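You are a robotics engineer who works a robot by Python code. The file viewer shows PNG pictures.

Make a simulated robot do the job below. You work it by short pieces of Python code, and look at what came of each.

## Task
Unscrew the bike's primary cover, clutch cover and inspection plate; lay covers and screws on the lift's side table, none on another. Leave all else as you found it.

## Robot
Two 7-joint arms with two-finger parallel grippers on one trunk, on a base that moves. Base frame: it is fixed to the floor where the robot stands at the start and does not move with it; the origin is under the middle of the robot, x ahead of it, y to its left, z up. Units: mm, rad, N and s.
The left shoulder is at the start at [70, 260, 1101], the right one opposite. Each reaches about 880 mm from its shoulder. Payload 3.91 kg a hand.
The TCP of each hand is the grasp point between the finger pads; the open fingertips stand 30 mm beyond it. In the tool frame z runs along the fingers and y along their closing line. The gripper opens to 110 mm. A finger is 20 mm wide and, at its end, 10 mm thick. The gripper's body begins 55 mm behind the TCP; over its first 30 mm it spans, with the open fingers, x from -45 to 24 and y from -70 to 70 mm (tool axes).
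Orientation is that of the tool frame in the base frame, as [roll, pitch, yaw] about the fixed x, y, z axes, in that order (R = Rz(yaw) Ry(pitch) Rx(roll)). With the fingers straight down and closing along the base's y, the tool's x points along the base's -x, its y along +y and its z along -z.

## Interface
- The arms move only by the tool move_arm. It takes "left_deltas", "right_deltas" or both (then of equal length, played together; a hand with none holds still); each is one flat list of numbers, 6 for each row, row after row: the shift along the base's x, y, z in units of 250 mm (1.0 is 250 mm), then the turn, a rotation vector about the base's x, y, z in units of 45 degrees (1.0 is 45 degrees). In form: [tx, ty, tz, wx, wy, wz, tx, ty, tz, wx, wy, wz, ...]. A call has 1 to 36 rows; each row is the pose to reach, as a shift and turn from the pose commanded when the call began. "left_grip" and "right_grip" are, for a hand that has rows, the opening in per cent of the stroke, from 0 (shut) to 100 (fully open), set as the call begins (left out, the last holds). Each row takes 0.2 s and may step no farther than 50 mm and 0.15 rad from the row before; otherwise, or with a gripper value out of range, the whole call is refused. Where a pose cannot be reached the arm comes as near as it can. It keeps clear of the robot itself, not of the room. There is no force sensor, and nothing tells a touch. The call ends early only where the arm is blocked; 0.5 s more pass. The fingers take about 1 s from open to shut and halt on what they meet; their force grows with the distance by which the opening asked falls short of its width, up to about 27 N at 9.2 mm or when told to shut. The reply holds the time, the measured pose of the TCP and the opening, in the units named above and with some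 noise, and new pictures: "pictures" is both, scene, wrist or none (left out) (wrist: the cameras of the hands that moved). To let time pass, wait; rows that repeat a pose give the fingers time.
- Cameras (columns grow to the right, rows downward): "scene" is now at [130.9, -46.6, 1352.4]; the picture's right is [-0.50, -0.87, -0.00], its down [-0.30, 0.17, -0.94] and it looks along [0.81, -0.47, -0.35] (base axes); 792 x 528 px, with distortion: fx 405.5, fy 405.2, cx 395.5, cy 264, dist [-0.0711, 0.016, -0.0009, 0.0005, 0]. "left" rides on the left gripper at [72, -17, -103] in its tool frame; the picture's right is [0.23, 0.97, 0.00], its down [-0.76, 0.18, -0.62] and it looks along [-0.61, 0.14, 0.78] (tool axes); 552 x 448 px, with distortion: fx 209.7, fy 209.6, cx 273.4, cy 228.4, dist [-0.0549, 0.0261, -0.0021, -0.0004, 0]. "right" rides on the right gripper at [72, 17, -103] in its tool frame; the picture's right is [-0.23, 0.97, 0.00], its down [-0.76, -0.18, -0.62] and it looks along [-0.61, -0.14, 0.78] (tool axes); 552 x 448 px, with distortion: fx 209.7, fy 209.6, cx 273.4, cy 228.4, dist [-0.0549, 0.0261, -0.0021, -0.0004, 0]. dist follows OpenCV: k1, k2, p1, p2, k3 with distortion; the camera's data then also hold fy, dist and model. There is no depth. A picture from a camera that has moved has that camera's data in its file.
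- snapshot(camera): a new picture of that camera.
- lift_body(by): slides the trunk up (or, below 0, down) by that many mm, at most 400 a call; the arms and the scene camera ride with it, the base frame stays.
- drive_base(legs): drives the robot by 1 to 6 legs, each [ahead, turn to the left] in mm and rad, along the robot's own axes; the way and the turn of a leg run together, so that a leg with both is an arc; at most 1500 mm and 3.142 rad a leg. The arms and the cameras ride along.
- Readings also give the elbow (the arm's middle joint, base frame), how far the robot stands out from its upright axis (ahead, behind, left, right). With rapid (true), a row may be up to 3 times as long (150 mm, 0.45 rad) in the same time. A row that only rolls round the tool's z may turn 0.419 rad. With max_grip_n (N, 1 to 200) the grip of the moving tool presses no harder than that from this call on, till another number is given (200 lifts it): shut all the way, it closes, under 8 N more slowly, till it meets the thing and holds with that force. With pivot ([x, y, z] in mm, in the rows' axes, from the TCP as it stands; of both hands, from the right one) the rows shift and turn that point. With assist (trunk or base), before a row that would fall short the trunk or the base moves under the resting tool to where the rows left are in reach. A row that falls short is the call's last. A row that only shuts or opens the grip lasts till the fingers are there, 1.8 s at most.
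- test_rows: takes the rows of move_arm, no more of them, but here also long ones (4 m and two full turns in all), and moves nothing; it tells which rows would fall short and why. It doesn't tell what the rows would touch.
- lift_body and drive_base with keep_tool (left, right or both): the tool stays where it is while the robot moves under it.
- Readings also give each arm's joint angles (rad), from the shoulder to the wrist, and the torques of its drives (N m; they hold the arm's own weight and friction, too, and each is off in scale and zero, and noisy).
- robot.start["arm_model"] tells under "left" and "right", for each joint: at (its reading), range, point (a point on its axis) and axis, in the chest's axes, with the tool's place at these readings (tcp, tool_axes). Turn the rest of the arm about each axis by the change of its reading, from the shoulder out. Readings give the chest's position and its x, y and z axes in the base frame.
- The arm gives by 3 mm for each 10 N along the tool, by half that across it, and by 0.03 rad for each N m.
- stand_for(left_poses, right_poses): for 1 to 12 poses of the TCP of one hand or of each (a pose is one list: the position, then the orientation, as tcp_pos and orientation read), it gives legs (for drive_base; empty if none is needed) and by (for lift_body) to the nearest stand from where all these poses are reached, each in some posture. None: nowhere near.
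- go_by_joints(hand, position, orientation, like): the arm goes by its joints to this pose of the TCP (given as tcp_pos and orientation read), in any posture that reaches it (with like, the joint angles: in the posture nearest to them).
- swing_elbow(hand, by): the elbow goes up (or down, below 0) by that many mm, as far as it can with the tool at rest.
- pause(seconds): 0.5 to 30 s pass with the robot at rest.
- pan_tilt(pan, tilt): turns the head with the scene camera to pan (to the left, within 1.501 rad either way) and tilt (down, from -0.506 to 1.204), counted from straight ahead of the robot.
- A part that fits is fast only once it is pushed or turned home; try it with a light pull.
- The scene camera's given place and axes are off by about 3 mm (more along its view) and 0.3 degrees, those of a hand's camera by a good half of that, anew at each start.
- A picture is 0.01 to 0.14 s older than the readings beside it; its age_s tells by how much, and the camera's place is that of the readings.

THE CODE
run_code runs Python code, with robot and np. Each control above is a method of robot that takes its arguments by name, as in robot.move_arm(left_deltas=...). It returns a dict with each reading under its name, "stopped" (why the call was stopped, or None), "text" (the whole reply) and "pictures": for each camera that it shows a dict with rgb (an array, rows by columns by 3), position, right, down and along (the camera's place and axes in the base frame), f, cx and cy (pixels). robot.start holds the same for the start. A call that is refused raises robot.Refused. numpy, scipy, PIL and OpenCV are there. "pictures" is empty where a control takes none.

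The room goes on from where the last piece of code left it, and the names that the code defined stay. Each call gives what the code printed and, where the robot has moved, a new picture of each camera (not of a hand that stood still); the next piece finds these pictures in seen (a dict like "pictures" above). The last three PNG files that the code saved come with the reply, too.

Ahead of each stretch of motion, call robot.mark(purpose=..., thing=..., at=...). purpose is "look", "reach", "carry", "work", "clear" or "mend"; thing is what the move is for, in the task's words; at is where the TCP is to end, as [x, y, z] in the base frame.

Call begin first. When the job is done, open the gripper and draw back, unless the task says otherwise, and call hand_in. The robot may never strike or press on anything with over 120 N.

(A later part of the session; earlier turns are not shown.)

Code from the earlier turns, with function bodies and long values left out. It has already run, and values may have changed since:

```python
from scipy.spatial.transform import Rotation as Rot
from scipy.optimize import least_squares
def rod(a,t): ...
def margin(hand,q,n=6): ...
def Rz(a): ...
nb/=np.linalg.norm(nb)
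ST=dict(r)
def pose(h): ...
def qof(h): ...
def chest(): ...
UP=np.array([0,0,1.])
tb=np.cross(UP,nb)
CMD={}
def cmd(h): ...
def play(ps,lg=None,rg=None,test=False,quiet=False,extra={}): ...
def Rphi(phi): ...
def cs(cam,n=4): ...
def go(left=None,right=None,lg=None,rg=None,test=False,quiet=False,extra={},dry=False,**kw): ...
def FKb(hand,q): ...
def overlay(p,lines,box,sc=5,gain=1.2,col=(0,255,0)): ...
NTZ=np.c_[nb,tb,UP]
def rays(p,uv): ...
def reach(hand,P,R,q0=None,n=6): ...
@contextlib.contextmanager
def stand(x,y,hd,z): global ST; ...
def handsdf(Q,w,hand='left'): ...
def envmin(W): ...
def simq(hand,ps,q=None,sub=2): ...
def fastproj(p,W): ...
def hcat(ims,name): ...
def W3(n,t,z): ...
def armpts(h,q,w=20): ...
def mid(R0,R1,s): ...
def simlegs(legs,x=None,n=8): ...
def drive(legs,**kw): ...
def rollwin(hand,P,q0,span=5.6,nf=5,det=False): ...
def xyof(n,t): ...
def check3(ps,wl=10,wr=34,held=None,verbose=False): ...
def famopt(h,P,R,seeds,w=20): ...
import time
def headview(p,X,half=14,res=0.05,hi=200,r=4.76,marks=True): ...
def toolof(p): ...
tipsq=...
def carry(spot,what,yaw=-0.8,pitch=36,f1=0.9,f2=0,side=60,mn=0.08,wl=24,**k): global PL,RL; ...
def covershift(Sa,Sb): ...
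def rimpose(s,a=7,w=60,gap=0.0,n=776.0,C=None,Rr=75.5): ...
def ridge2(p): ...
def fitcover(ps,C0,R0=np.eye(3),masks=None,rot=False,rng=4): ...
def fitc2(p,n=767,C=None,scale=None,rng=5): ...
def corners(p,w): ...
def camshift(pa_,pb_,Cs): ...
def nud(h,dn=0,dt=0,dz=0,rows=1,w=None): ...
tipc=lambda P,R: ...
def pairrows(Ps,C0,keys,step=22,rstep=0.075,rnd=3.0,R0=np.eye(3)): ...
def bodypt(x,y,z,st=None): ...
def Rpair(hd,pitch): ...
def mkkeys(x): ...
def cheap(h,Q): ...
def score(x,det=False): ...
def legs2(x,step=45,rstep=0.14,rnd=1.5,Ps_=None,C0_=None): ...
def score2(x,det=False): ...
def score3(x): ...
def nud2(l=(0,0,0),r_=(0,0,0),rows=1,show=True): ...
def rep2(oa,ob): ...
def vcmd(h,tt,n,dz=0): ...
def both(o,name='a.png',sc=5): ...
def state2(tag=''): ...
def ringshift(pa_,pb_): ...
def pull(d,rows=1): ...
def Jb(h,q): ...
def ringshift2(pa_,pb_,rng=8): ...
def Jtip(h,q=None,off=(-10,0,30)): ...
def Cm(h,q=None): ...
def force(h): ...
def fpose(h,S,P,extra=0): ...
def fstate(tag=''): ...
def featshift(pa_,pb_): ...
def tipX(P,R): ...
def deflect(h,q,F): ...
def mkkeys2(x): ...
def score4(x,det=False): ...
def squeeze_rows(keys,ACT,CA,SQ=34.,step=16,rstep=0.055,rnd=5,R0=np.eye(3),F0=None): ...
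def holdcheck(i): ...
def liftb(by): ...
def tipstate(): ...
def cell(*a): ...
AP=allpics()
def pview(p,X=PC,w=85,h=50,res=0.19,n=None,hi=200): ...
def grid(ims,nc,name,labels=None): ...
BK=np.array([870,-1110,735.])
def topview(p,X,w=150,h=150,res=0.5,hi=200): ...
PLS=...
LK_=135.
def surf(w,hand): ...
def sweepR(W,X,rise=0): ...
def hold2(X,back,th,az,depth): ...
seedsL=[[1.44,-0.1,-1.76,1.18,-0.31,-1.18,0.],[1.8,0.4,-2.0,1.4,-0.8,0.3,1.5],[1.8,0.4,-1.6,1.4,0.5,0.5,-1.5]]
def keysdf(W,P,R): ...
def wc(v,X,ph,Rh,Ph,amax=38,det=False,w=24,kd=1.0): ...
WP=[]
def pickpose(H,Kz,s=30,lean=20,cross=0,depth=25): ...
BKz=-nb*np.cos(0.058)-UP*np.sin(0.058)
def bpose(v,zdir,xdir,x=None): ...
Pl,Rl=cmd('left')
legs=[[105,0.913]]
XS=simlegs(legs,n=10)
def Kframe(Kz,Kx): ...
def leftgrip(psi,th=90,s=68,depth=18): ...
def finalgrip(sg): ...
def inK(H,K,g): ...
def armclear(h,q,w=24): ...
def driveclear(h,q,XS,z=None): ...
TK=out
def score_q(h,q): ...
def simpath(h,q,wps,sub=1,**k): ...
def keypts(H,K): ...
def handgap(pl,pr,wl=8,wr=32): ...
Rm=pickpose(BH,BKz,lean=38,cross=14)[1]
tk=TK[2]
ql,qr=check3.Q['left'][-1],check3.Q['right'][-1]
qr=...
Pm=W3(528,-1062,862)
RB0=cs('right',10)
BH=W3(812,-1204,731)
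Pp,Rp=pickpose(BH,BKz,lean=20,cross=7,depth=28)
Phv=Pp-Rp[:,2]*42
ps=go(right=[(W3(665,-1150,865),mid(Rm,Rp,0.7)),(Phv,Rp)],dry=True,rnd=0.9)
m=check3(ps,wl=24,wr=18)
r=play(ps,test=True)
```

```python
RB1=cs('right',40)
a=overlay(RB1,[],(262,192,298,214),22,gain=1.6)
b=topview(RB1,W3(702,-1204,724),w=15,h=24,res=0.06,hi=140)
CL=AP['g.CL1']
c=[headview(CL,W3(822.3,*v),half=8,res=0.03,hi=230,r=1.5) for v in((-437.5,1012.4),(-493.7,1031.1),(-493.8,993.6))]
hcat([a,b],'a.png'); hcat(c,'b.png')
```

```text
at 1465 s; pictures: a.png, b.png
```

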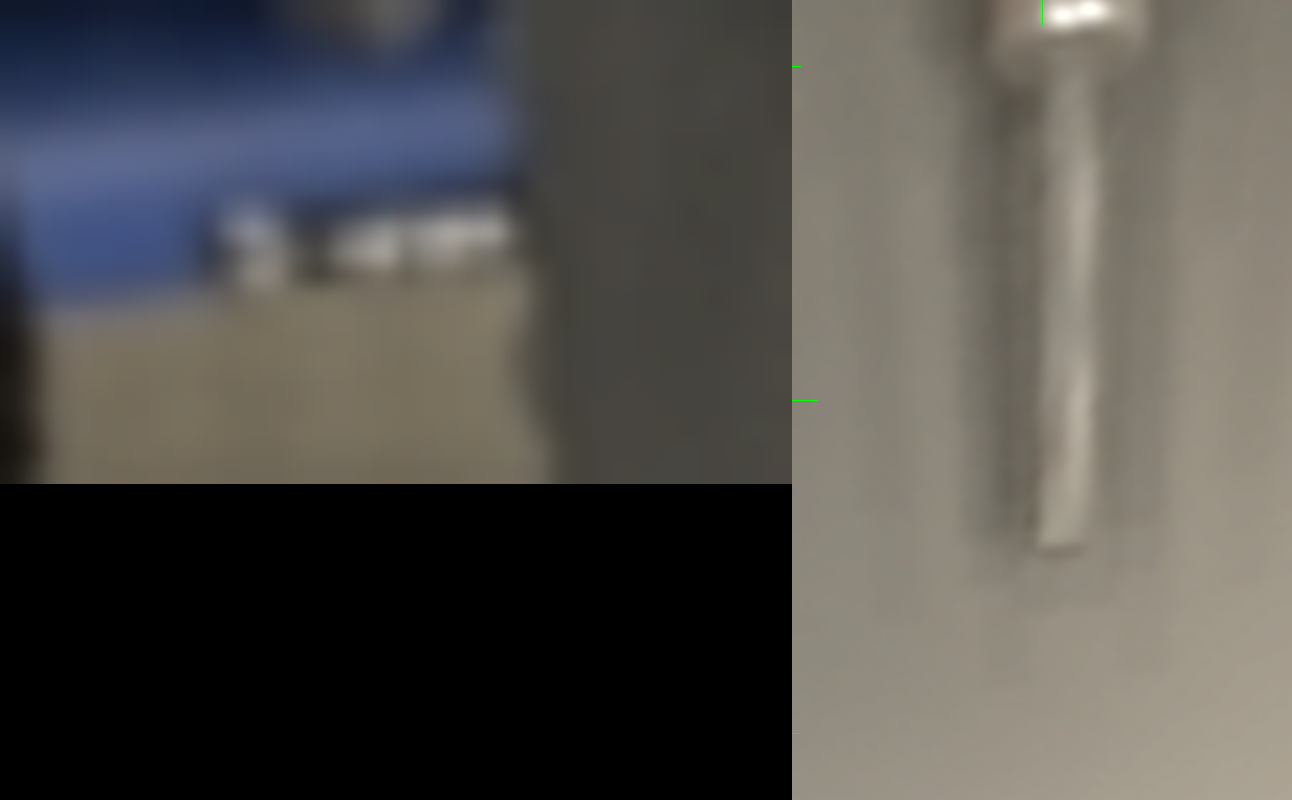

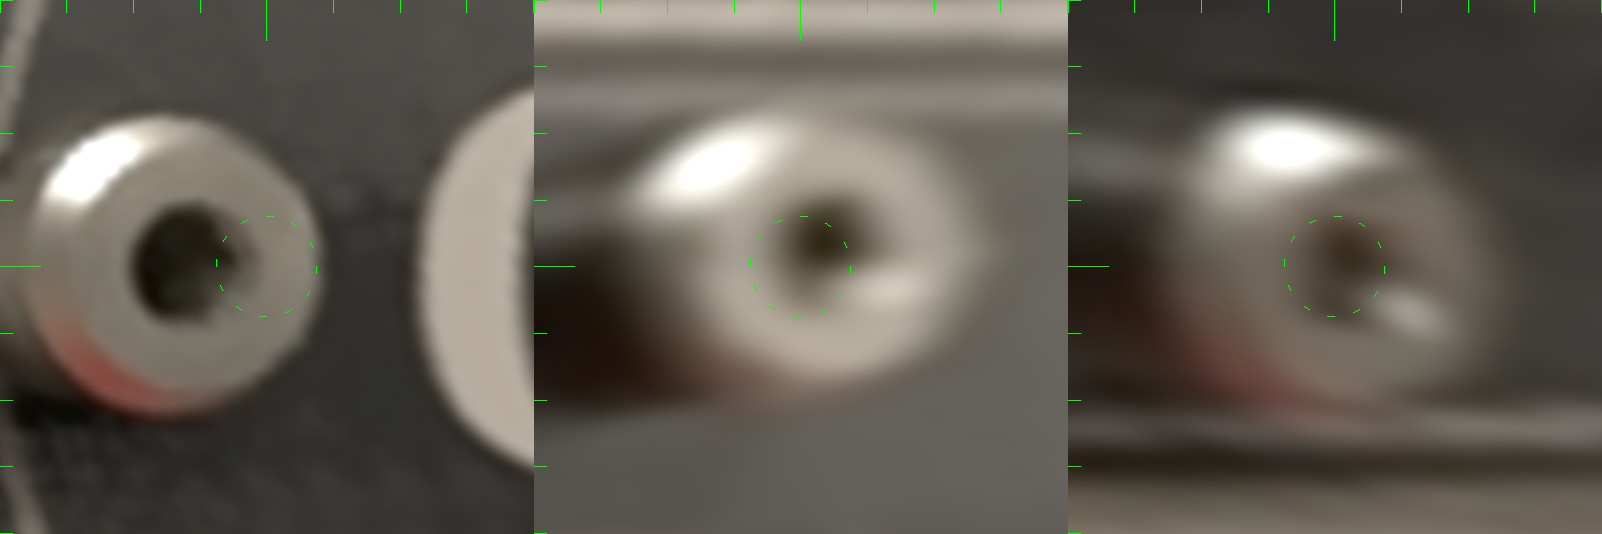

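```python
BH=W3(812.3,-1206.0,731.8); BT=W3(692,-1204.4,725.5); BKz=(BT-BH)/np.linalg.norm(BT-BH); K0=Kframe(BKz,tb)
Pp,Rp=pickpose(BH,BKz,s=31,lean=20,cross=7,depth=28)
Pt,Rt=toolof(RB1); e=Pt-cmd('right')[0]; print('offset',(e@NTZ).round(1)); Pc=Pp-e*0.7
robot.mark(purpose='reach',thing='blue hex key (shaft)',at=[float(v) for v in Pc])
P0=cmd('right')[0]; r=play({'right':[(Pc-Rp[:,2]*22,Rp),(Pc-Rp[:,2]*7,Rp),(Pc,Rp)]},rg=17)
RB2=cs('right',12); PICK=dict(P=Pc,R=Rp,q=qof('right'),H=BH,K=K0,x=list(ST['robot x, y, heading']),z=chest()[0][2],pic=RB2,tool=toolof(RB2))
Pt,Rt=toolof(RB2); print(((Pt-Pp)@NTZ).round(1))
overlay(RB2,[[BH+tb*43,BH-tb*43],[BH,BT]]+tipsq(Pt,Rt,ST['right_gripper_width']),(170,0,370,240),4,gain=1.3).save('b.png')
```

```text
offset [-3.   1.   1.8]
right t 1466.0 pos [  882.1 -1122.5   756.3] err [-3.5 -0.2  1.8] rot err [-0.002 -0.001 -0.011] w 17.3 q [ 1.49  0.93 -1.83  0.44 -0.95  0.34  1.15]
[-1.9 -0.1  1.6]
at 1466 s; pictures: scene, right, b.png
```

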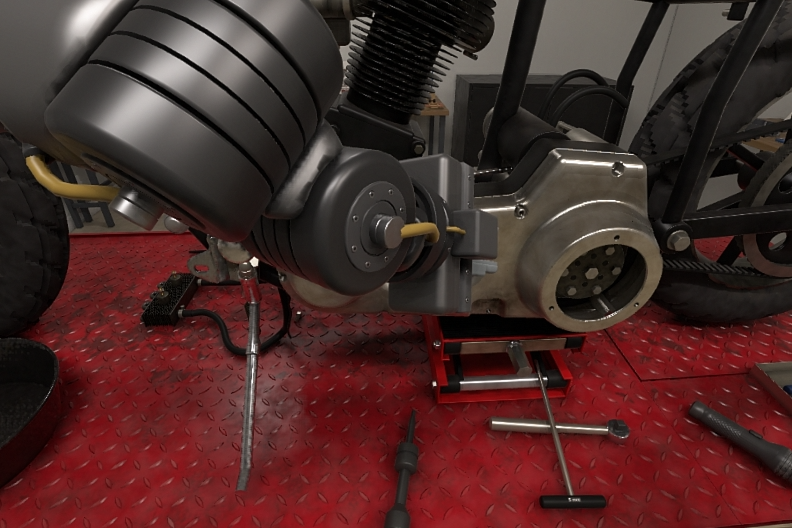

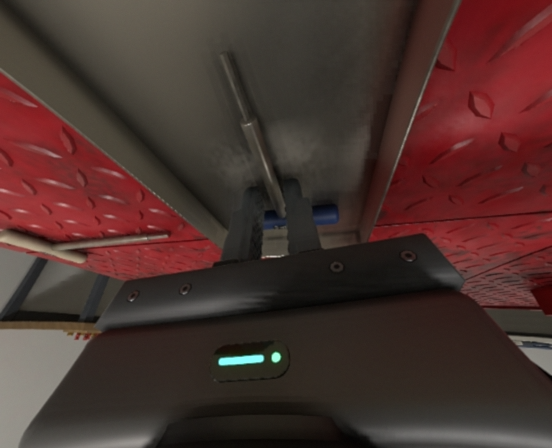

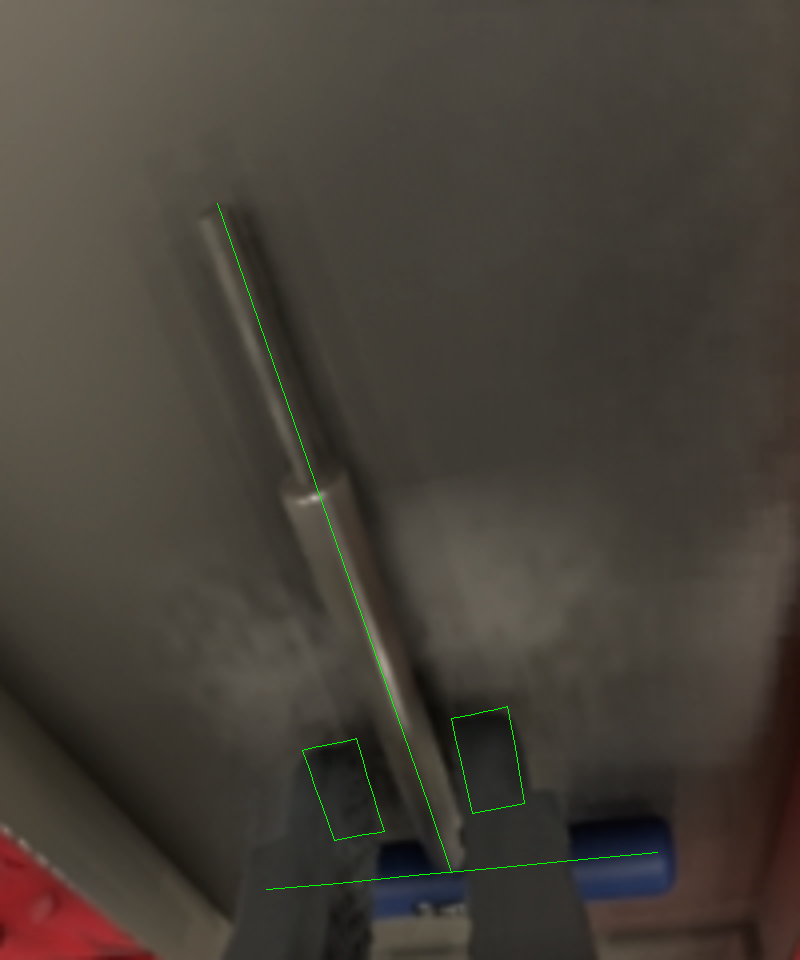

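```python
Pc=cmd('right')[0]-UP*1.2
r=play({'right':[(Pc,Rp)]*3},rg=0,extra={'max_grip_n':200}); RB3=cs('right',12); PICK.update(P=Pc,tool=toolof(RB3),pic=RB3)
if 5<ST['right_gripper_width']<9:
    robot.mark(purpose='carry',thing='blue hex key',at=[float(v) for v in Pc+UP*110-nb*60])
    play({'right':[(Pc+UP*a-nb*b+tb*c,Rp) for a,b,c in((8,0,0),(30,3,0),(62,15,5),(92,38,15),(110,62,30))]}); RB4=cs('right',12)
    Pt,Rt=toolof(RB3); PK=(K0.T@(Pt-BH),K0.T@Rt)
    def keylines(P,R,g): K=R@g[1].T; H=P-K@g[0]; return [[H+K[:,0]*43,H-K[:,0]*43],[H,H+K[:,2]*120.5]]
    hcat([overlay(p,keylines(*toolof(p),PK),(170,0,370,240),4,gain=1.3) for p in(RB3,RB4)],'b.png')
```

```text
right t 1466.7 pos [  884.4 -1122.4   756.2] err [-1.2 -0.1  2.9] rot err [-0.001 -0.005 -0.01 ] w 7.2 q [ 1.49  0.92 -1.83  0.43 -0.95  0.35  1.15]
right t 1469.0 pos [  819.  -1097.7   864.9] err [-2.   0.8  1.6] rot err [ 0.001  0.001 -0.011] w 7.2 q [ 1.83  1.26 -1.75  1.1  -1.25  0.02  1.31]
at 1469 s; pictures: scene, right, b.png
```

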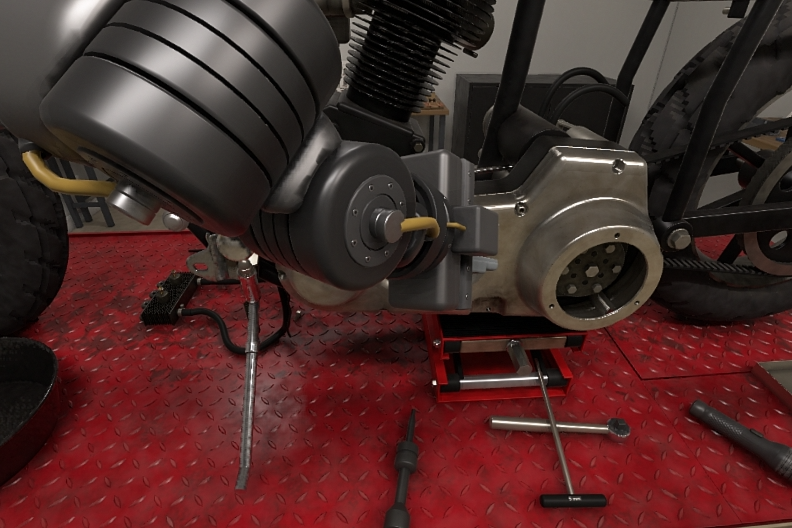

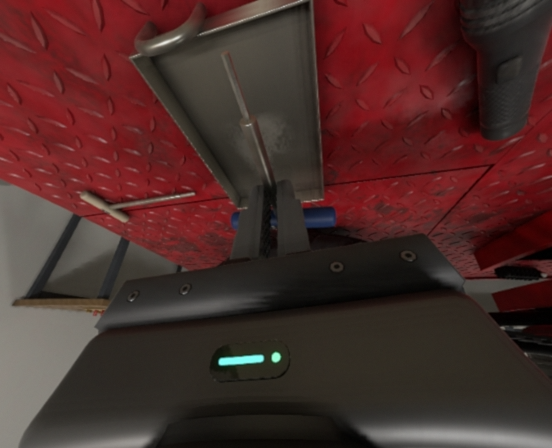

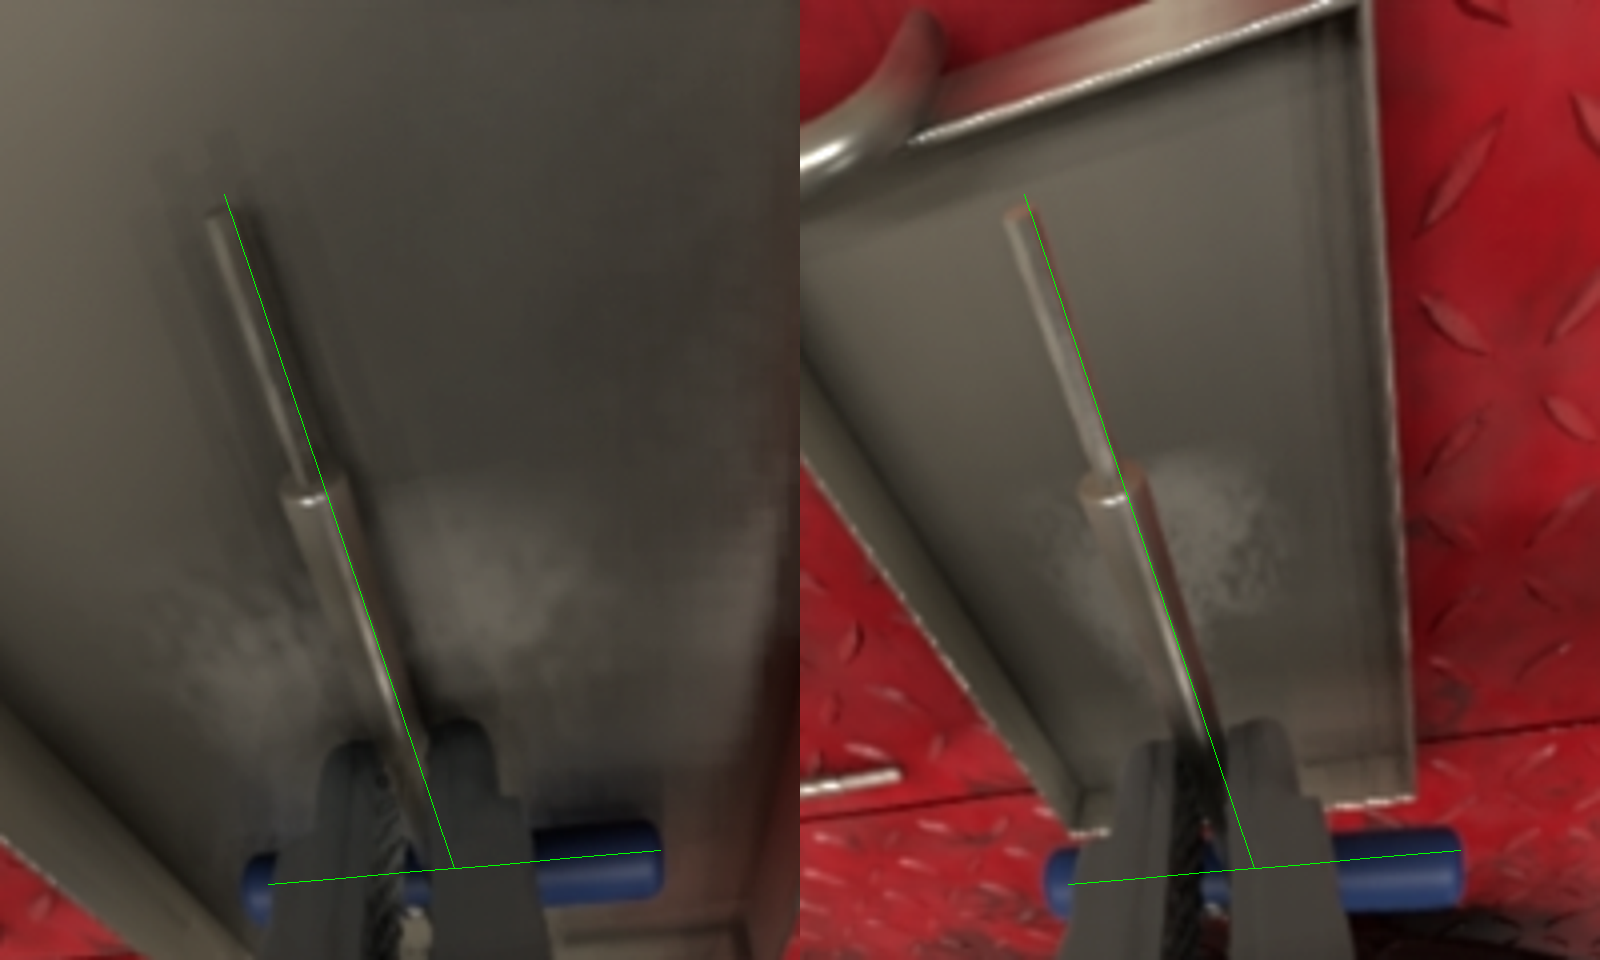

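```python
X=PLS['plT']; Ph,Rh=hold2(X,65,70,60,20); wsel=[w for w in WP if abs(w[1]-np.pi)<0.01][0]; dW,PW,RW=wc(wsel[2],X,np.pi,Rh,Ph,det=True); PWr=PW-X; print(dW)
t0=time.time(); RES=[]
for (n_,t_) in ((90,-390),(135,-395),(110,-350),(150,-350),(110,-310),(158,-315)):
  for hd_ in (-0.1,-0.22,-0.34):
    with stand(*xyof(n_,t_),hd_,1060):
        q0=np.array([1.7,0.4,-1.9,1.9,-0.1,-1.2,0.])
        rw=[rollwin('right',PLS[k]-nb*132,q0,nf=2,span=5.6)[:2] for k in('plL','plR')]
        fw=[rollwin('right',PLS[k]-nb*28,q0,nf=2,span=5.6)[:2] for k in('plL','plR')]
        lw=[famopt('left',PLS[k]+PWr,RW,[[2.32,0.25,-1.94,1.68,-0.87,0.15,1.94]]) for k in('plL','plR')]
        lh=[famopt('left',*hold2(PLS[k],65,70,60,20),seedsL[:2]) for k in('plL','plR')]
        q=reach('right',PLS['plR']-nb*132,Rphi(1.5),q0)
        print((n_,t_,hd_),'key',rw,'fingers',fw,'watch',[float(x[0]) if x else -9 for x in lw],'hold',[float(x[0]) if x else -9 for x in lh],None if q is None else q.round(1))
print(time.time()-t0)
```

```text
{'mmpx': array([0.2 , 0.52]), 'uv': (512, 28), 'ang': 32, 'env': 57, 'hh': 14, 'los': 6, 'turn': 81, 'cam': array([-145.,   39.,   81.]), 'tcp': array([-108.,  -77.,   45.]), 'z': array([ 0.33, -0.55, -0.77]), 'pen': np.float64(0.0)}
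(90, -390, -0.1) key [(0.32, -1.8), (0.2, -1.8)] fingers [(0.14, -1.1), (0.2, -0.75)] watch [0.65, 0.34] hold [0.34, 0.5] [ 1.8  0.3 -2.1  2.1  0.2 -1.5  0.2]
(90, -390, -0.22) key [(0.15, -1.1), (0.43, -1.45)] fingers [(-0.04, -0.75), (0.08, -0.05)] watch [0.63, 0.51] hold [0.34, 0.6] [ 1.8  0.2 -2.   2.   0.2 -1.4  0.2]
(90, -390, -0.34) key [(0.06, -0.75), (0.19, -0.75)] fingers [(-0.22, -1.8), (-0.03, -1.8)] watch [0.58, 0.6] hold [0.34, 0.56] [ 1.7  0.1 -1.9  1.8  0.1 -1.3  0.2]
(135, -395, -0.1) key [(0.23, -1.45), (0.24, -1.8)] fingers [(0.28, -1.1), (0.22, -0.75)] watch [0.65, 0.39] hold [0.34, 0.55] [ 1.8  0.4 -2.   2.2  0.  -1.6  0.3]
(135, -395, -0.22) key [(0.26, -1.45), (0.26, -1.45)] fingers [(0.06, -1.8), (0.19, -1.1)] watch [0.6, 0.54] hold [0.34, 0.6] [ 1.8  0.2 -2.   2.1  0.1 -1.5  0.3]
(135, -395, -0.34) key [(0.12, -2.15), (0.23, -0.75)] fingers [(-0.12, -0.75), (0.04, -1.8)] watch [0.55, 0.59] hold [0.34, 0.55] [ 1.8  0.1 -2.   2.   0.1 -1.4  0.3]
(110, -350, -0.1) key [(0.34, -1.45), (0.09, -2.15)] fingers [(0.26, -1.8), (0.2, -0.4)] watch [0.57, 0.23] hold [0.34, 0.41] [ 2.   0.3 -2.3  2.2  0.2 -1.5  0.4]
(110, -350, -0.22) key [(0.19, -2.15), (0.37, -1.1)] fingers [(0.07, -1.8), (0.11, -0.75)] watch [0.62, 0.41] hold [0.34, 0.57] [ 1.9  0.3 -2.2  2.1  0.4 -1.4  0.1]
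(110, -350, -0.34) key [(0.21, -1.45), (0.13, -1.45)] fingers [(-0.11, -1.8), (0.0, -1.1)] watch [0.57, 0.56] hold [0.34, 0.56] [ 1.8  0.2 -2.   1.9  0.3 -1.3  0.1]
(150, -350, -0.1) key [(0.24, -1.45), (0.13, -1.8)] fingers [(0.27, -2.5), (0.13, -1.45)] watch [0.58, 0.26] hold [0.34, 0.44] [ 2.   0.4 -2.2  2.3 -0.1 -1.6  0.6]
(150, -350, -0.22) key [(0.32, -1.45), (0.2, -1.8)] fingers [(0.19, -1.8), (0.17, -0.75)] watch [0.63, 0.42] hold [0.34, 0.58] [ 2.   0.3 -2.2  2.2  0.1 -1.5  0.5]
(150, -350, -0.34) key [(0.21, -1.45), (0.28, -1.1)] fingers [(-0.02, -1.8), (0.06, -0.05)] watch [0.6, 0.56] hold [0.34, 0.57] [ 1.9  0.2 -2.2  2.1  0.4 -1.4  0.2]
(110, -310, -0.1) key [(0.32, -1.8), (-0.31, -2.5)] fingers [(0.3, -1.1), (0.21, -0.4)] watch [0.46, 0.07] hold [0.34, 0.28] [ 2.2  0.2 -2.6  2.2 -0.2 -1.4  1.1]
(110, -310, -0.22) key [(0.14, -0.75), (0.07, -0.4)] fingers [(0.12, -1.8), (0.12, -0.4)] watch [0.61, 0.28] hold [0.34, 0.47] [ 1.9  0.4 -2.3  2.1  0.6 -1.3 -0. ]
(110, -310, -0.34) key [(0.26, -1.45), (0.14, -0.75)] fingers [(-0.06, -1.8), (0.02, -0.05)] watch [0.58, 0.46] hold [0.34, 0.57] [ 1.8  0.3 -2.   1.9  0.4 -1.2  0. ]
(158, -315, -0.1) key [(0.17, -1.45), (0.16, -2.15)] fingers [(0.28, -1.45), (0.11, -0.05)] watch [0.49, 0.15] hold [0.34, 0.35] [ 2.1  0.4 -2.3  2.3 -0.3 -1.5  0.9]
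(158, -315, -0.22) key [(0.29, -1.45), (0.13, -2.5)] fingers [(0.26, -0.75), (0.19, -0.75)] watch [0.61, 0.32] hold [0.34, 0.49] [ 2.2  0.1 -2.6  2.2  0.1 -1.5  0.9]
(158, -315, -0.34) key [(0.3, -1.1), (0.07, -1.8)] fingers [(0.04, -1.8), (0.09, -0.05)] watch [0.61, 0.47] hold [0.34, 0.57] [ 2.   0.2 -2.4  2.1  0.8 -1.3 -0. ]
22.954982042312622
at 1469 s; pictures: none, as the robot has not moved
```

```python
legs=[[-112,-0.15]]; XS=simlegs(legs,n=6)
kp,kr=keypts(*(lambda P,R:(P-R@PK[1].T@PK[0],R@PK[1].T))(*pose('right'))); print('key z',kp[:,2].min().round())
c=[driveclear(h,qof(h),XS) for h in('left','right')]; print(c,(np.r_[XS[-1][:2],0]@NTZ).round())
if min(c)>30:
    robot.mark(purpose='carry',thing='blue hex key',at=[float(v) for v in W3(600,-600,1040)])
    drive(legs)
print(chest()[0])
```

```text
key z 833.0
[np.float64(82.62560877980172), np.float64(87.6629220423506)] [ 134. -398.    0.]
base [ 133. -396.] -0.157
left t 1470.9 pos [ 620.6 -503.7 1112.2] err [-1.7 -1.  -0.2] rot err [ 0.001 -0.001  0.008] w 23.3 q [ 2.24  0.21 -1.48  2.2  -1.2  -0.41  1.82]
right t 1470.9 pos [  595.2 -1161.6   864. ] err [5.1 2.3 0.7] rot err [-0.001  0.001 -0.001] w 7.2 q [ 1.83  1.26 -1.74  1.1  -1.25  0.02  1.31]
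[ 170.3 -381.9 1055.5]
at 1471 s; pictures: scene, right, left
```

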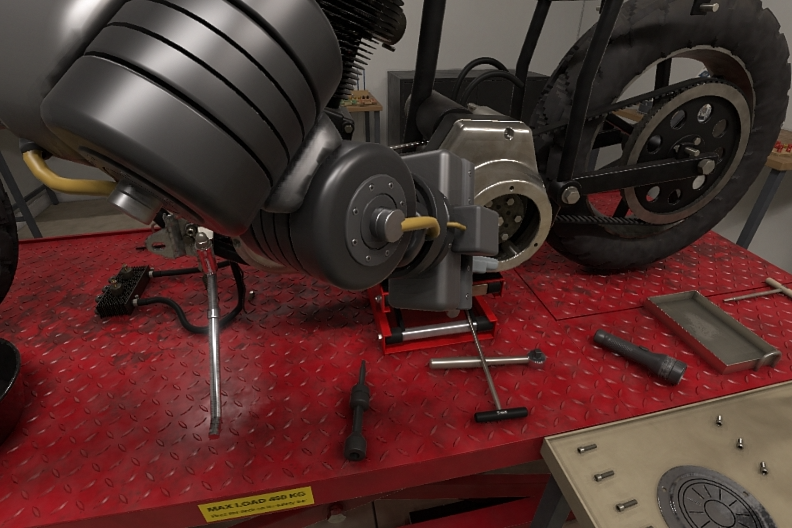

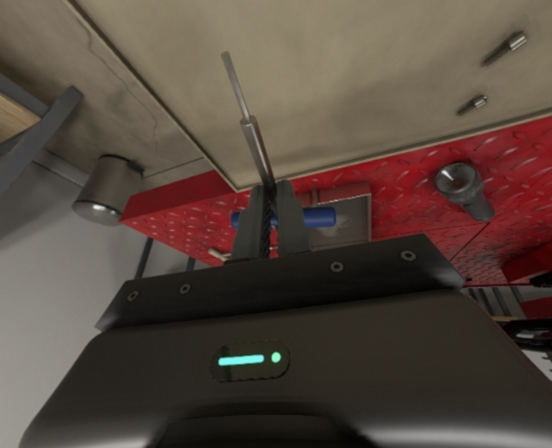

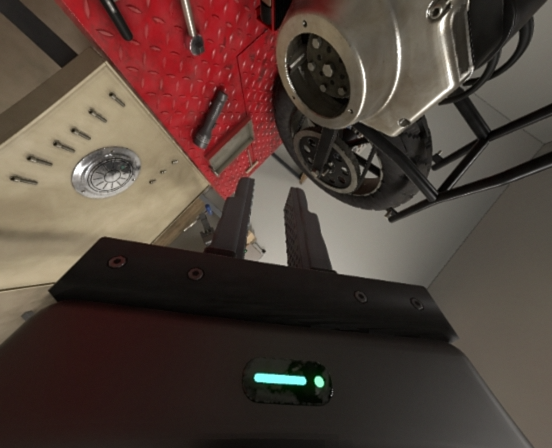

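```python
def resync_avg(h,n=10):
    p=cs(h,n); Pt,Rt=toolof(p); CMD[h]=(Pt,Rt); return p
resync_avg('left'); resync_avg('right')
x0=ST['robot x, y, heading']; B2=Rz(x0[2]); O2=np.array([x0[0],x0[1],0.]); qT=qof('left').copy(); qup=qof('right').copy(); RT=cmd('left')[1]
rng=np.random.default_rng(5); C1=[]; t0=time.time(); n=0
while time.time()-t0<45:
    n+=1
    v=np.array([rng.uniform(450,590),rng.uniform(-240,-20),rng.uniform(950,1120)]); H=B2@v+O2
    yaw=rng.uniform(0.3,1.7); pit=rng.uniform(-0.7,0.2); zr=B2@np.array([np.cos(yaw)*np.cos(pit),np.sin(yaw)*np.cos(pit),-np.sin(pit)])
    xr=rod(zr,rng.uniform(-1.4,1.4))@(-UP); xr-=zr*(xr@zr); xr/=np.linalg.norm(xr); Rr_=np.c_[xr,np.cross(zr,xr),zr]; K=Rr_@PK[1].T
    psi=rng.uniform(-0.7,0.7); Pl_,Rl_=inK(H,K,leftgrip(psi,85,72)); Pr_=inK(H,K,PK)[0]
    if Rot.from_matrix(Rl_@RT.T).magnitude()>1.5: continue
    rl,Ql=simpath('left',qT,[(Pl_-Rl_[:,2]*50,Rl_),(Pl_,Rl_)],rstep=0.2,step=60); ml=min(margin('left',q,7) for q in Ql)
    if ml<0.18 or np.linalg.norm(FKb('left',Ql[-1])[0]-Pl_)>3: continue
    rr,Qr=simpath('right',qup,[(Pr_,Rr_)],rstep=0.2,step=60); mr=min(margin('right',q,7) for q in Qr)
    if mr<0.18 or np.linalg.norm(FKb('right',Qr[-1])[0]-Pr_)>3: continue
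    sc=min(ml,mr,armclear('left',Ql[-1])/120,min(armclear('right',q) for q in Qr[::3])/120)
    if sc>0.2: C1.append((sc,v,H,K,psi,Ql[-1],Qr[-1],len(rl),len(rr)))
C1.sort(key=lambda x:-x[0]+0.01*(x[7]+x[8])); print(n,len(C1))
C2=[]; t0=time.time(); n=0; cand=C1[:50]; X=PLS['plL']
while time.time()-t0<100:
    n+=1; c=cand[rng.integers(len(cand))]; _,v1,H1_,K1,psi,ql,qr,_,_=c; gl=leftgrip(psi,85,72)
    v=np.array([rng.uniform(490,610),rng.uniform(-200,20),rng.uniform(960,1110)]); H=B2@v+O2
    pit=rng.uniform(-0.1,0.9); yaw=rng.uniform(0.1,0.85); Kz=B2@np.array([np.cos(yaw)*np.cos(pit),np.sin(yaw)*np.cos(pit),-np.sin(pit)])
    cr=np.cross(K1[:,2],Kz); K=rod(Kz,rng.uniform(-0.5,0.5))@rod(cr/np.linalg.norm(cr),np.arccos(K1[:,2]@Kz))@K1
    kp,kr=keypts(H,K); kc=(envmin(kp)-kr).min()
    if kc<30: continue
    rl,Ql=simpath('left',ql,[inK(H,K,gl)],rstep=0.2,step=60); ml=min(margin('left',q,7) for q in Ql)
    if ml<0.2: continue
    P1,R1=inK(H1_,K1,PK)
    for sg in(1,-1):
        P2,R2=inK(H,K,finalgrip(sg))
        if Rot.from_matrix(R2@R1.T).magnitude()>2.6: continue
        rr,Qr=simpath('right',qr,[(P1-R1[:,2]*35,R1),(P2-Kz*40,R2),(P2,R2)],rstep=0.2,step=60); mr=min(margin('right',q,7) for q in Qr)
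        if mr<0.17 or np.linalg.norm(FKb('right',Qr[-1])[0]-P2)>3: continue
        sc=min(ml,mr,armclear('left',Ql[-1])/120,min(armclear('right',q) for q in Qr[::3])/120)
        if sc<0.17: continue
        rs,Qs=simpath('right',Qr[-1],[(X-nb*(LK_+18),Rphi(np.pi))],rstep=0.2,step=60); ms=min(margin('right',q,7) for q in Qs)
        C2.append((min(sc,ms,0.3)-0.005*(len(rr)+len(rl)+len(rs)+c[7]+c[8]),round(sc,2),round(ms,2),c,H,K,sg,v,round(pit,2),round(yaw,2),Ql[-1],Qr[-1],Qs[-1],len(rl),len(rr),len(rs)))
C2.sort(key=lambda x:-x[0]); print(n,len(C2))
for x in C2[:10]: print(x[1],x[2],'H1',x[3][1].round(),(B2.T@x[3][3][:,2]).round(2),round(x[3][4],2),x[3][7:],'H2',x[7].round(),x[8],x[9],x[6],x[10].round(2),x[11].round(2),x[12].round(2),x[13:])
```

```text
4164 299
2779 263
0.25 0.23 H1 [ 564. -176. 1001.] [-0.23  0.24 -0.94] 0.68 (8, 11) H2 [ 566. -108. 1029.] 0.48 0.8 -1 [ 1.98  0.17 -1.72  1.36 -0.87  0.42  0.83] [ 2.11  0.8  -1.91  2.18 -0.5  -0.29  0.71] [ 1.45  0.02 -1.49  2.04 -0.48 -1.77  1.93] (7, 13, 10)
0.29 0.24 H1 [ 513. -185. 1046.] [ 0.38 -0.24 -0.89] 0.42 (8, 11) H2 [536. -20. 982.] 0.84 0.75 -1 [ 1.39  0.68 -1.41  2.01 -0.44 -0.25  0.85] [ 2.28  0.34 -2.05  2.09 -0.66 -0.15  0.32] [ 1.74 -0.01 -1.94  2.04  0.36 -1.77  1.62] (5, 13, 14)
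0.24 0.23 H1 [ 472. -221.  965.] [ 0.69 -0.43 -0.59] 0.6 (9, 13) H2 [ 567. -120. 1029.] 0.56 0.77 -1 [ 1.77  0.3  -1.5   1.6  -0.79  0.02  0.87] [ 2.31  0.73 -2.15  2.17 -0.42 -0.22  0.44] [ 1.57  0.03 -1.67  2.04 -0.15 -1.77  1.81] (7, 9, 12)
0.2 0.2 H1 [ 567. -121. 1004.] [ 0.11  0.09 -0.99] 0.13 (7, 12) H2 [ 553.   -1. 1070.] -0.07 0.84 1 [ 2.24  0.28 -1.72  1.63 -1.2   0.17  0.72] [ 1.51  0.65 -1.52  2.23  0.09 -0.74  2.59] [ 1.27 -0.04 -1.23  2.02 -0.96 -1.81  2.1 ] (9, 9, 7)
0.3 0.24 H1 [ 472. -113. 1049.] [ 0.69 -0.17 -0.71] 0.04 (7, 13) H2 [571. -52. 985.] 0.8 0.44 -1 [ 1.32  0.54 -1.38  1.73 -0.31  0.01  0.59] [ 2.36  0.26 -2.16  2.06 -0.72 -0.24  0.02] [ 1.55  0.03 -1.64  2.04 -0.2  -1.77  1.83] (3, 13, 17)
0.29 0.24 H1 [ 489. -212. 1056.] [ 0.46 -0.35 -0.82] 0.35 (9, 11) H2 [ 552.  -77. 1009.] 0.77 0.63 -1 [ 1.39  0.52 -1.4   1.92 -0.35 -0.34  0.73] [ 2.28  0.5  -1.98  2.14 -0.78 -0.19  0.08] [ 1.75 -0.02 -1.95  2.04  0.37 -1.77  1.62] (5, 13, 15)
0.28 0.24 H1 [ 460. -162. 1109.] [ 0.33  0.09 -0.94] 0.32 (7, 12) H2 [ 508.  -32. 1031.] 0.8 0.63 -1 [ 1.31  0.66 -1.35  2.19 -0.24 -0.56  0.73] [ 2.52  0.3  -2.12  2.19 -0.63 -0.12  0.14] [ 1.64  0.02 -1.77  2.04  0.04 -1.76  1.74] (4, 15, 16)
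0.23 0.24 H1 [ 478. -223.  992.] [ 0.7  -0.25 -0.67] -0.06 (8, 13) H2 [ 534.  -53. 1061.] 0.82 0.83 -1 [ 1.74  0.48 -1.41  1.7  -0.83  0.29  1.03] [ 2.44  0.46 -2.06  2.04 -0.62  0.11  0.18] [ 1.7   0.   -1.87  2.04  0.22 -1.77  1.68] (5, 11, 15)
0.19 0.24 H1 [ 563. -204. 1116.] [ 0.53  0.05 -0.85] 0.64 (7, 13) H2 [ 581. -103.  971.] 0.13 0.81 1 [ 1.68  0.37 -1.62  1.87 -0.57 -0.65  0.58] [ 1.53  0.9  -1.73  2.19  0.07 -0.48  2.52] [ 1.52  0.03 -1.6   2.04 -0.28 -1.77  1.86] (6, 11, 7)
0.33 0.22 H1 [ 489. -212. 1056.] [ 0.46 -0.35 -0.82] 0.35 (9, 11) H2 [ 524. -107. 1051.] 0.85 0.77 -1 [ 1.55  0.44 -1.37  1.98 -0.59 -0.39  1.1 ] [ 2.37  0.62 -1.91  2.12 -0.83  0.1   0.1 ] [ 1.64  0.02 -1.78  2.04  0.06 -1.76  1.74] (5, 12, 15)
at 1471 s; pictures: none, as the robot has not moved
```

```python
CH=C2[2]; _,_,H1_,K1,PSI,_,_,_,_=CH[3]; H2_,K2,SG=CH[4:7]; GL=leftgrip(PSI,85,72)
PL1,RL1=inK(H1_,K1,GL); PR1,RR1=inK(H1_,K1,PK)
def check4(ps,wl,wr,held=None,g=None,skip=False):
    """check3 plus exact hand-hand and key-hand gaps"""
    m=check3(ps,wl=wl,wr=wr); Q=check3.Q; o=[]; A=surf(wl,'left')
    for ql,qr in zip(Q['left'],Q['right']):
        Pl,Rl,pl=FKb('left',ql); Pr,Rr,pr=FKb('right',qr); W=A@Rl.T+Pl; row=[handsdf((W-Pr)@Rr,wr,'right').min()]
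        Ca,ra=armpts('left',ql,wl); Cb_,rb=armpts('right',qr,wr); D=np.linalg.norm(Ca[:,None]-Cb_[None],axis=2)-ra[:,None]-rb[None]; D[24:,24:]=999; row.append(D.min())
        if held:
            P,R=(Pl,Rl) if held=='left' else (Pr,Rr); K=R@g[1].T; kp,kr=keypts(P-K@g[0],K)
            row+=[((handsdf((kp-Pr)@Rr,wr,'right') if held=='left' else handsdf((kp-Pl)@Rl,wl,'left'))-kr).min(),(envmin(kp)-kr).min()]
        o.append(row)
    o=np.array(o); print('   hand-hand, arm-arm, key-hand, key-env',o.min(0).round(),'at',o.argmin(0)); check4.o=o; return m,o.min(0)
ps=go(left=[(PL1-RL1[:,2]*48,RL1)],right=[(PR1,RR1)],dry=True); m,g_=check4(ps,26,8,'right',PK); r=play(ps,test=True)
if 'every row' in r['text'] and g_.min()>12 and m[3]>20:
    robot.mark(purpose='carry',thing='blue hex key to the left hand',at=[float(v) for v in PR1])
    play(ps,lg=26); HL=cs('left',12); HR=cs('right',12); kl=keylines(*toolof(HR),PK)
    hcat([overlay(HL,kl,(150,40,400,280),4,gain=1.3),overlay(HR,kl+tipsq(*toolof(HL),26),(150,0,400,240),4,gain=1.3)],'a.png')
```

```text
rows 18 {'arms': 34.0, 'envL': 36.0, 'envR': 64.0, 'forearms': 34.0, 'furn': 33.0, 'mgL': 0.3, 'mgR': 0.31} qL [ 1.11  0.04 -1.42  1.14 -0.    0.81  0.29] qR [ 1.31  1.13 -2.18  1.97  1.08  0.53  0.34]
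   hand-hand, arm-arm, key-hand, key-env [ 30. 117.  34.  89.] at [17 17 17  5]
every row is in reach
left t 1475.5 pos [ 673.  -653.1  903.9] err [ 1.5  0.3 -1.1] rot err [ 0.005 -0.001  0.004] w 25.6 q [ 1.11  0.04 -1.41  1.14 -0.02  0.8   0.29]
right t 1475.5 pos [ 607.8 -713.8  933.3] err [ 0.6 -0.2 -1.1] rot err [ 0.001 -0.003 -0.006] w 7.5 q [ 1.26  1.14 -2.11  1.97  1.04  0.53  0.32]
at 1475 s; pictures: scene, right, left, a.png
```

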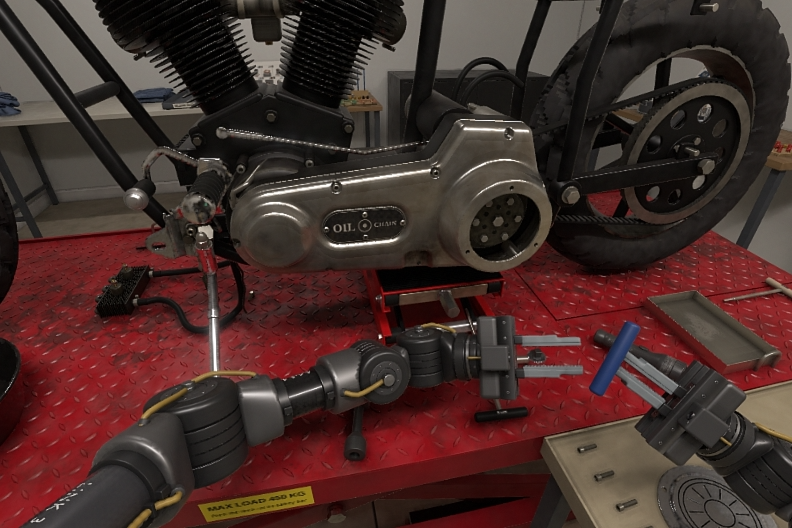

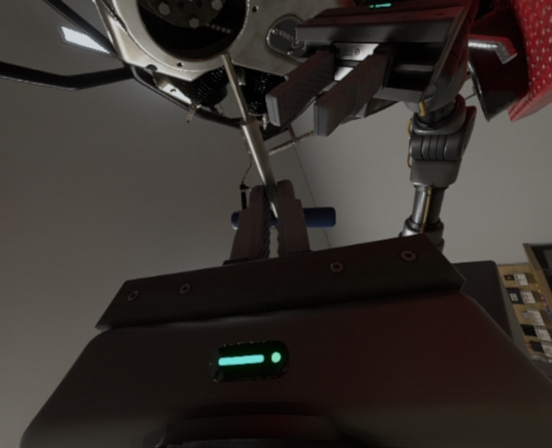

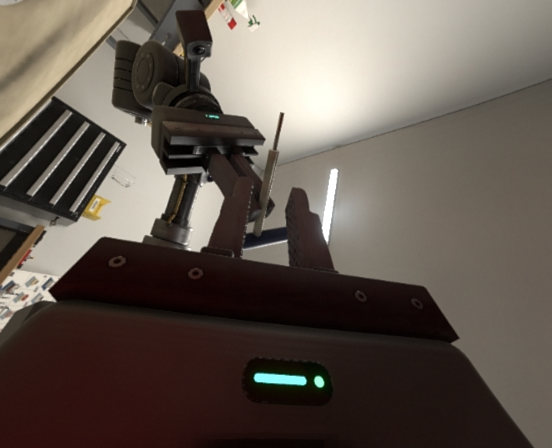

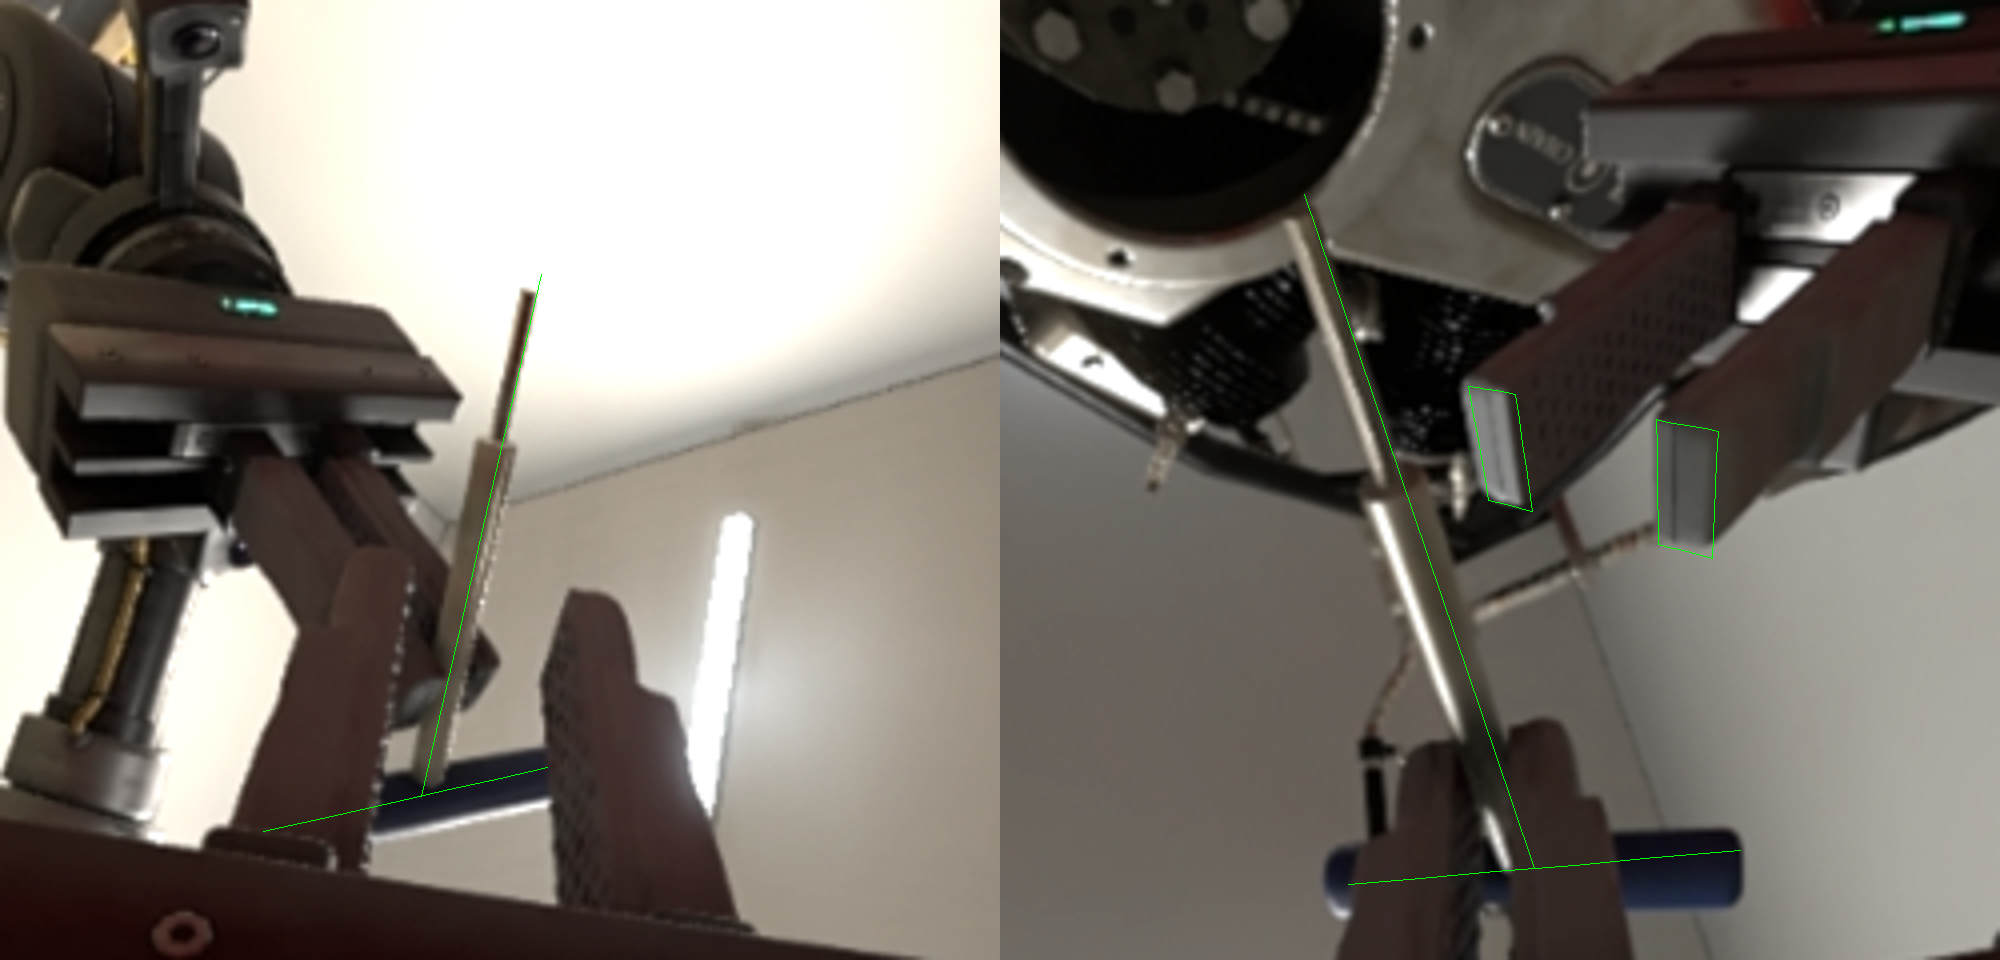

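```python
def px(x,y,box,sc): return np.array([x/sc+box[0]-0.5,y/sc+box[1]-0.5])
bl,br=(150,40),(150,0)
Pt,Rt=toolof(HR); Kp=Rt@PK[1].T; Hp=Pt-Kp@PK[0]
def rline(p,uv,H,d):
    r_=rays(p,np.array([uv],float))[0]; n_=np.cross(r_,d); n_/=np.linalg.norm(n_); return (H-np.array(p['position']))@n_
def res(v):
    H=Hp+v[:3]; K=Rot.from_rotvec(v[3:6]).as_matrix()@Kp; d=K[:,2]; e=[]
    for p,uv,s in((HL,px(528,292,bl,4),v[6]),(HL,px(496,443,bl,4),v[7]),(HR,px(299,213,br,4),v[6]),(HR,px(394,480,br,4),v[7])): e+=list(fastproj(p,H+d*s)-uv)
    e+=[rline(HL,px(433,770,bl,4),H,d),rline(HR,px(478,720,br,4),H,d)]
    for p,a,b in((HL,px(385,802,bl,4),px(540,776,bl,4)),(HR,px(345,880,br,4),px(720,868,br,4))): e+=[0.6*rline(p,a,H,K[:,0]),0.6*rline(p,b,H,K[:,0])]
    e+=list(v[3:6]*8)+list(v[:3]*0.1); return e
s_=least_squares(res,[0,0,0,0,0,0,120,92]); print(s_.x.round(3),np.round(s_.fun,1))
Hk=Hp+s_.x[:3]; Kk=Rot.from_rotvec(s_.x[3:6]).as_matrix()@Kp; KLEN=s_.x[6]; PK1=(Kk.T@(Pt-Hk),Kk.T@Rt)
PLg,RLg=inK(Hk,Kk,GL); Pm_,Rm_=toolof(HL); e=Pm_-cmd('left')[0]; PLc=PLg-e; print('shift',((PLc-PL1)@RL1).round(1))
ps={'left':[(PLc-RLg[:,2]*d,RLg) for d in(28,10,0)]}; m,g_=check4(ps,26,8,'right',PK1)
if g_[0]>6 and 'every row' in play(ps,test=True)['text']:
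    robot.mark(purpose='reach',thing='blue hex key (shaft) with the left hand',at=[float(v) for v in PLc])
    play(ps); HL=cs('left',8); HR=cs('right',8); kl=keylines(*toolof(HR),PK1); Pm_,Rm_=toolof(HL); Pt,Rt=toolof(HR); K_=Rt@PK1[1].T; H_=Pt-K_@PK1[0]
    print('shaft in left tool',[((H_+K_[:,2]*s-Pm_)@Rm_).round(1) for s in(62,82)])
    hcat([overlay(HL,kl,(150,40,400,280),4,gain=1.3),overlay(HR,kl+tipsq(*toolof(HL),26),(150,0,400,240),4,gain=1.3)],'a.png')
```

```text
[ -0.29   -0.345   1.556  -0.031   0.04    0.026 120.109  91.537] [ 2.2 -2.6  1.8 -1.5  1.3  1.1  0.5  1.1 -0.5 -0.1 -0.4  0.1 -0.3 -0.3 -0.2  0.3  0.2 -0.  -0.   0.2]
shift [ 0.  -1.3  3. ]
rows 3 {'arms': 7.0, 'envL': 34.0, 'envR': 65.0, 'forearms': 39.0, 'furn': 34.0, 'mgL': 0.33, 'mgR': 0.42} qL [ 1.09 -0.07 -1.38  1.09  0.01  0.74  0.28] qR [ 1.26  1.14 -2.11  1.97  1.04  0.53  0.32]
   hand-hand, arm-arm, key-hand, key-env [  8.  72.   8. 165.] at [2 2 1 0]
every row is in reach
left t 1477.1 pos [ 652.1 -698.5  918.6] err [0.5 0.1 0.7] rot err [-0.003  0.001 -0.001] w 25.6 q [ 1.08 -0.07 -1.38  1.09  0.    0.74  0.28]
shaft in left tool [array([-9.7, -0.3, 15.8]), array([10.2, -0.3, 17.5])]
at 1477 s; pictures: scene, left, a.png
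```

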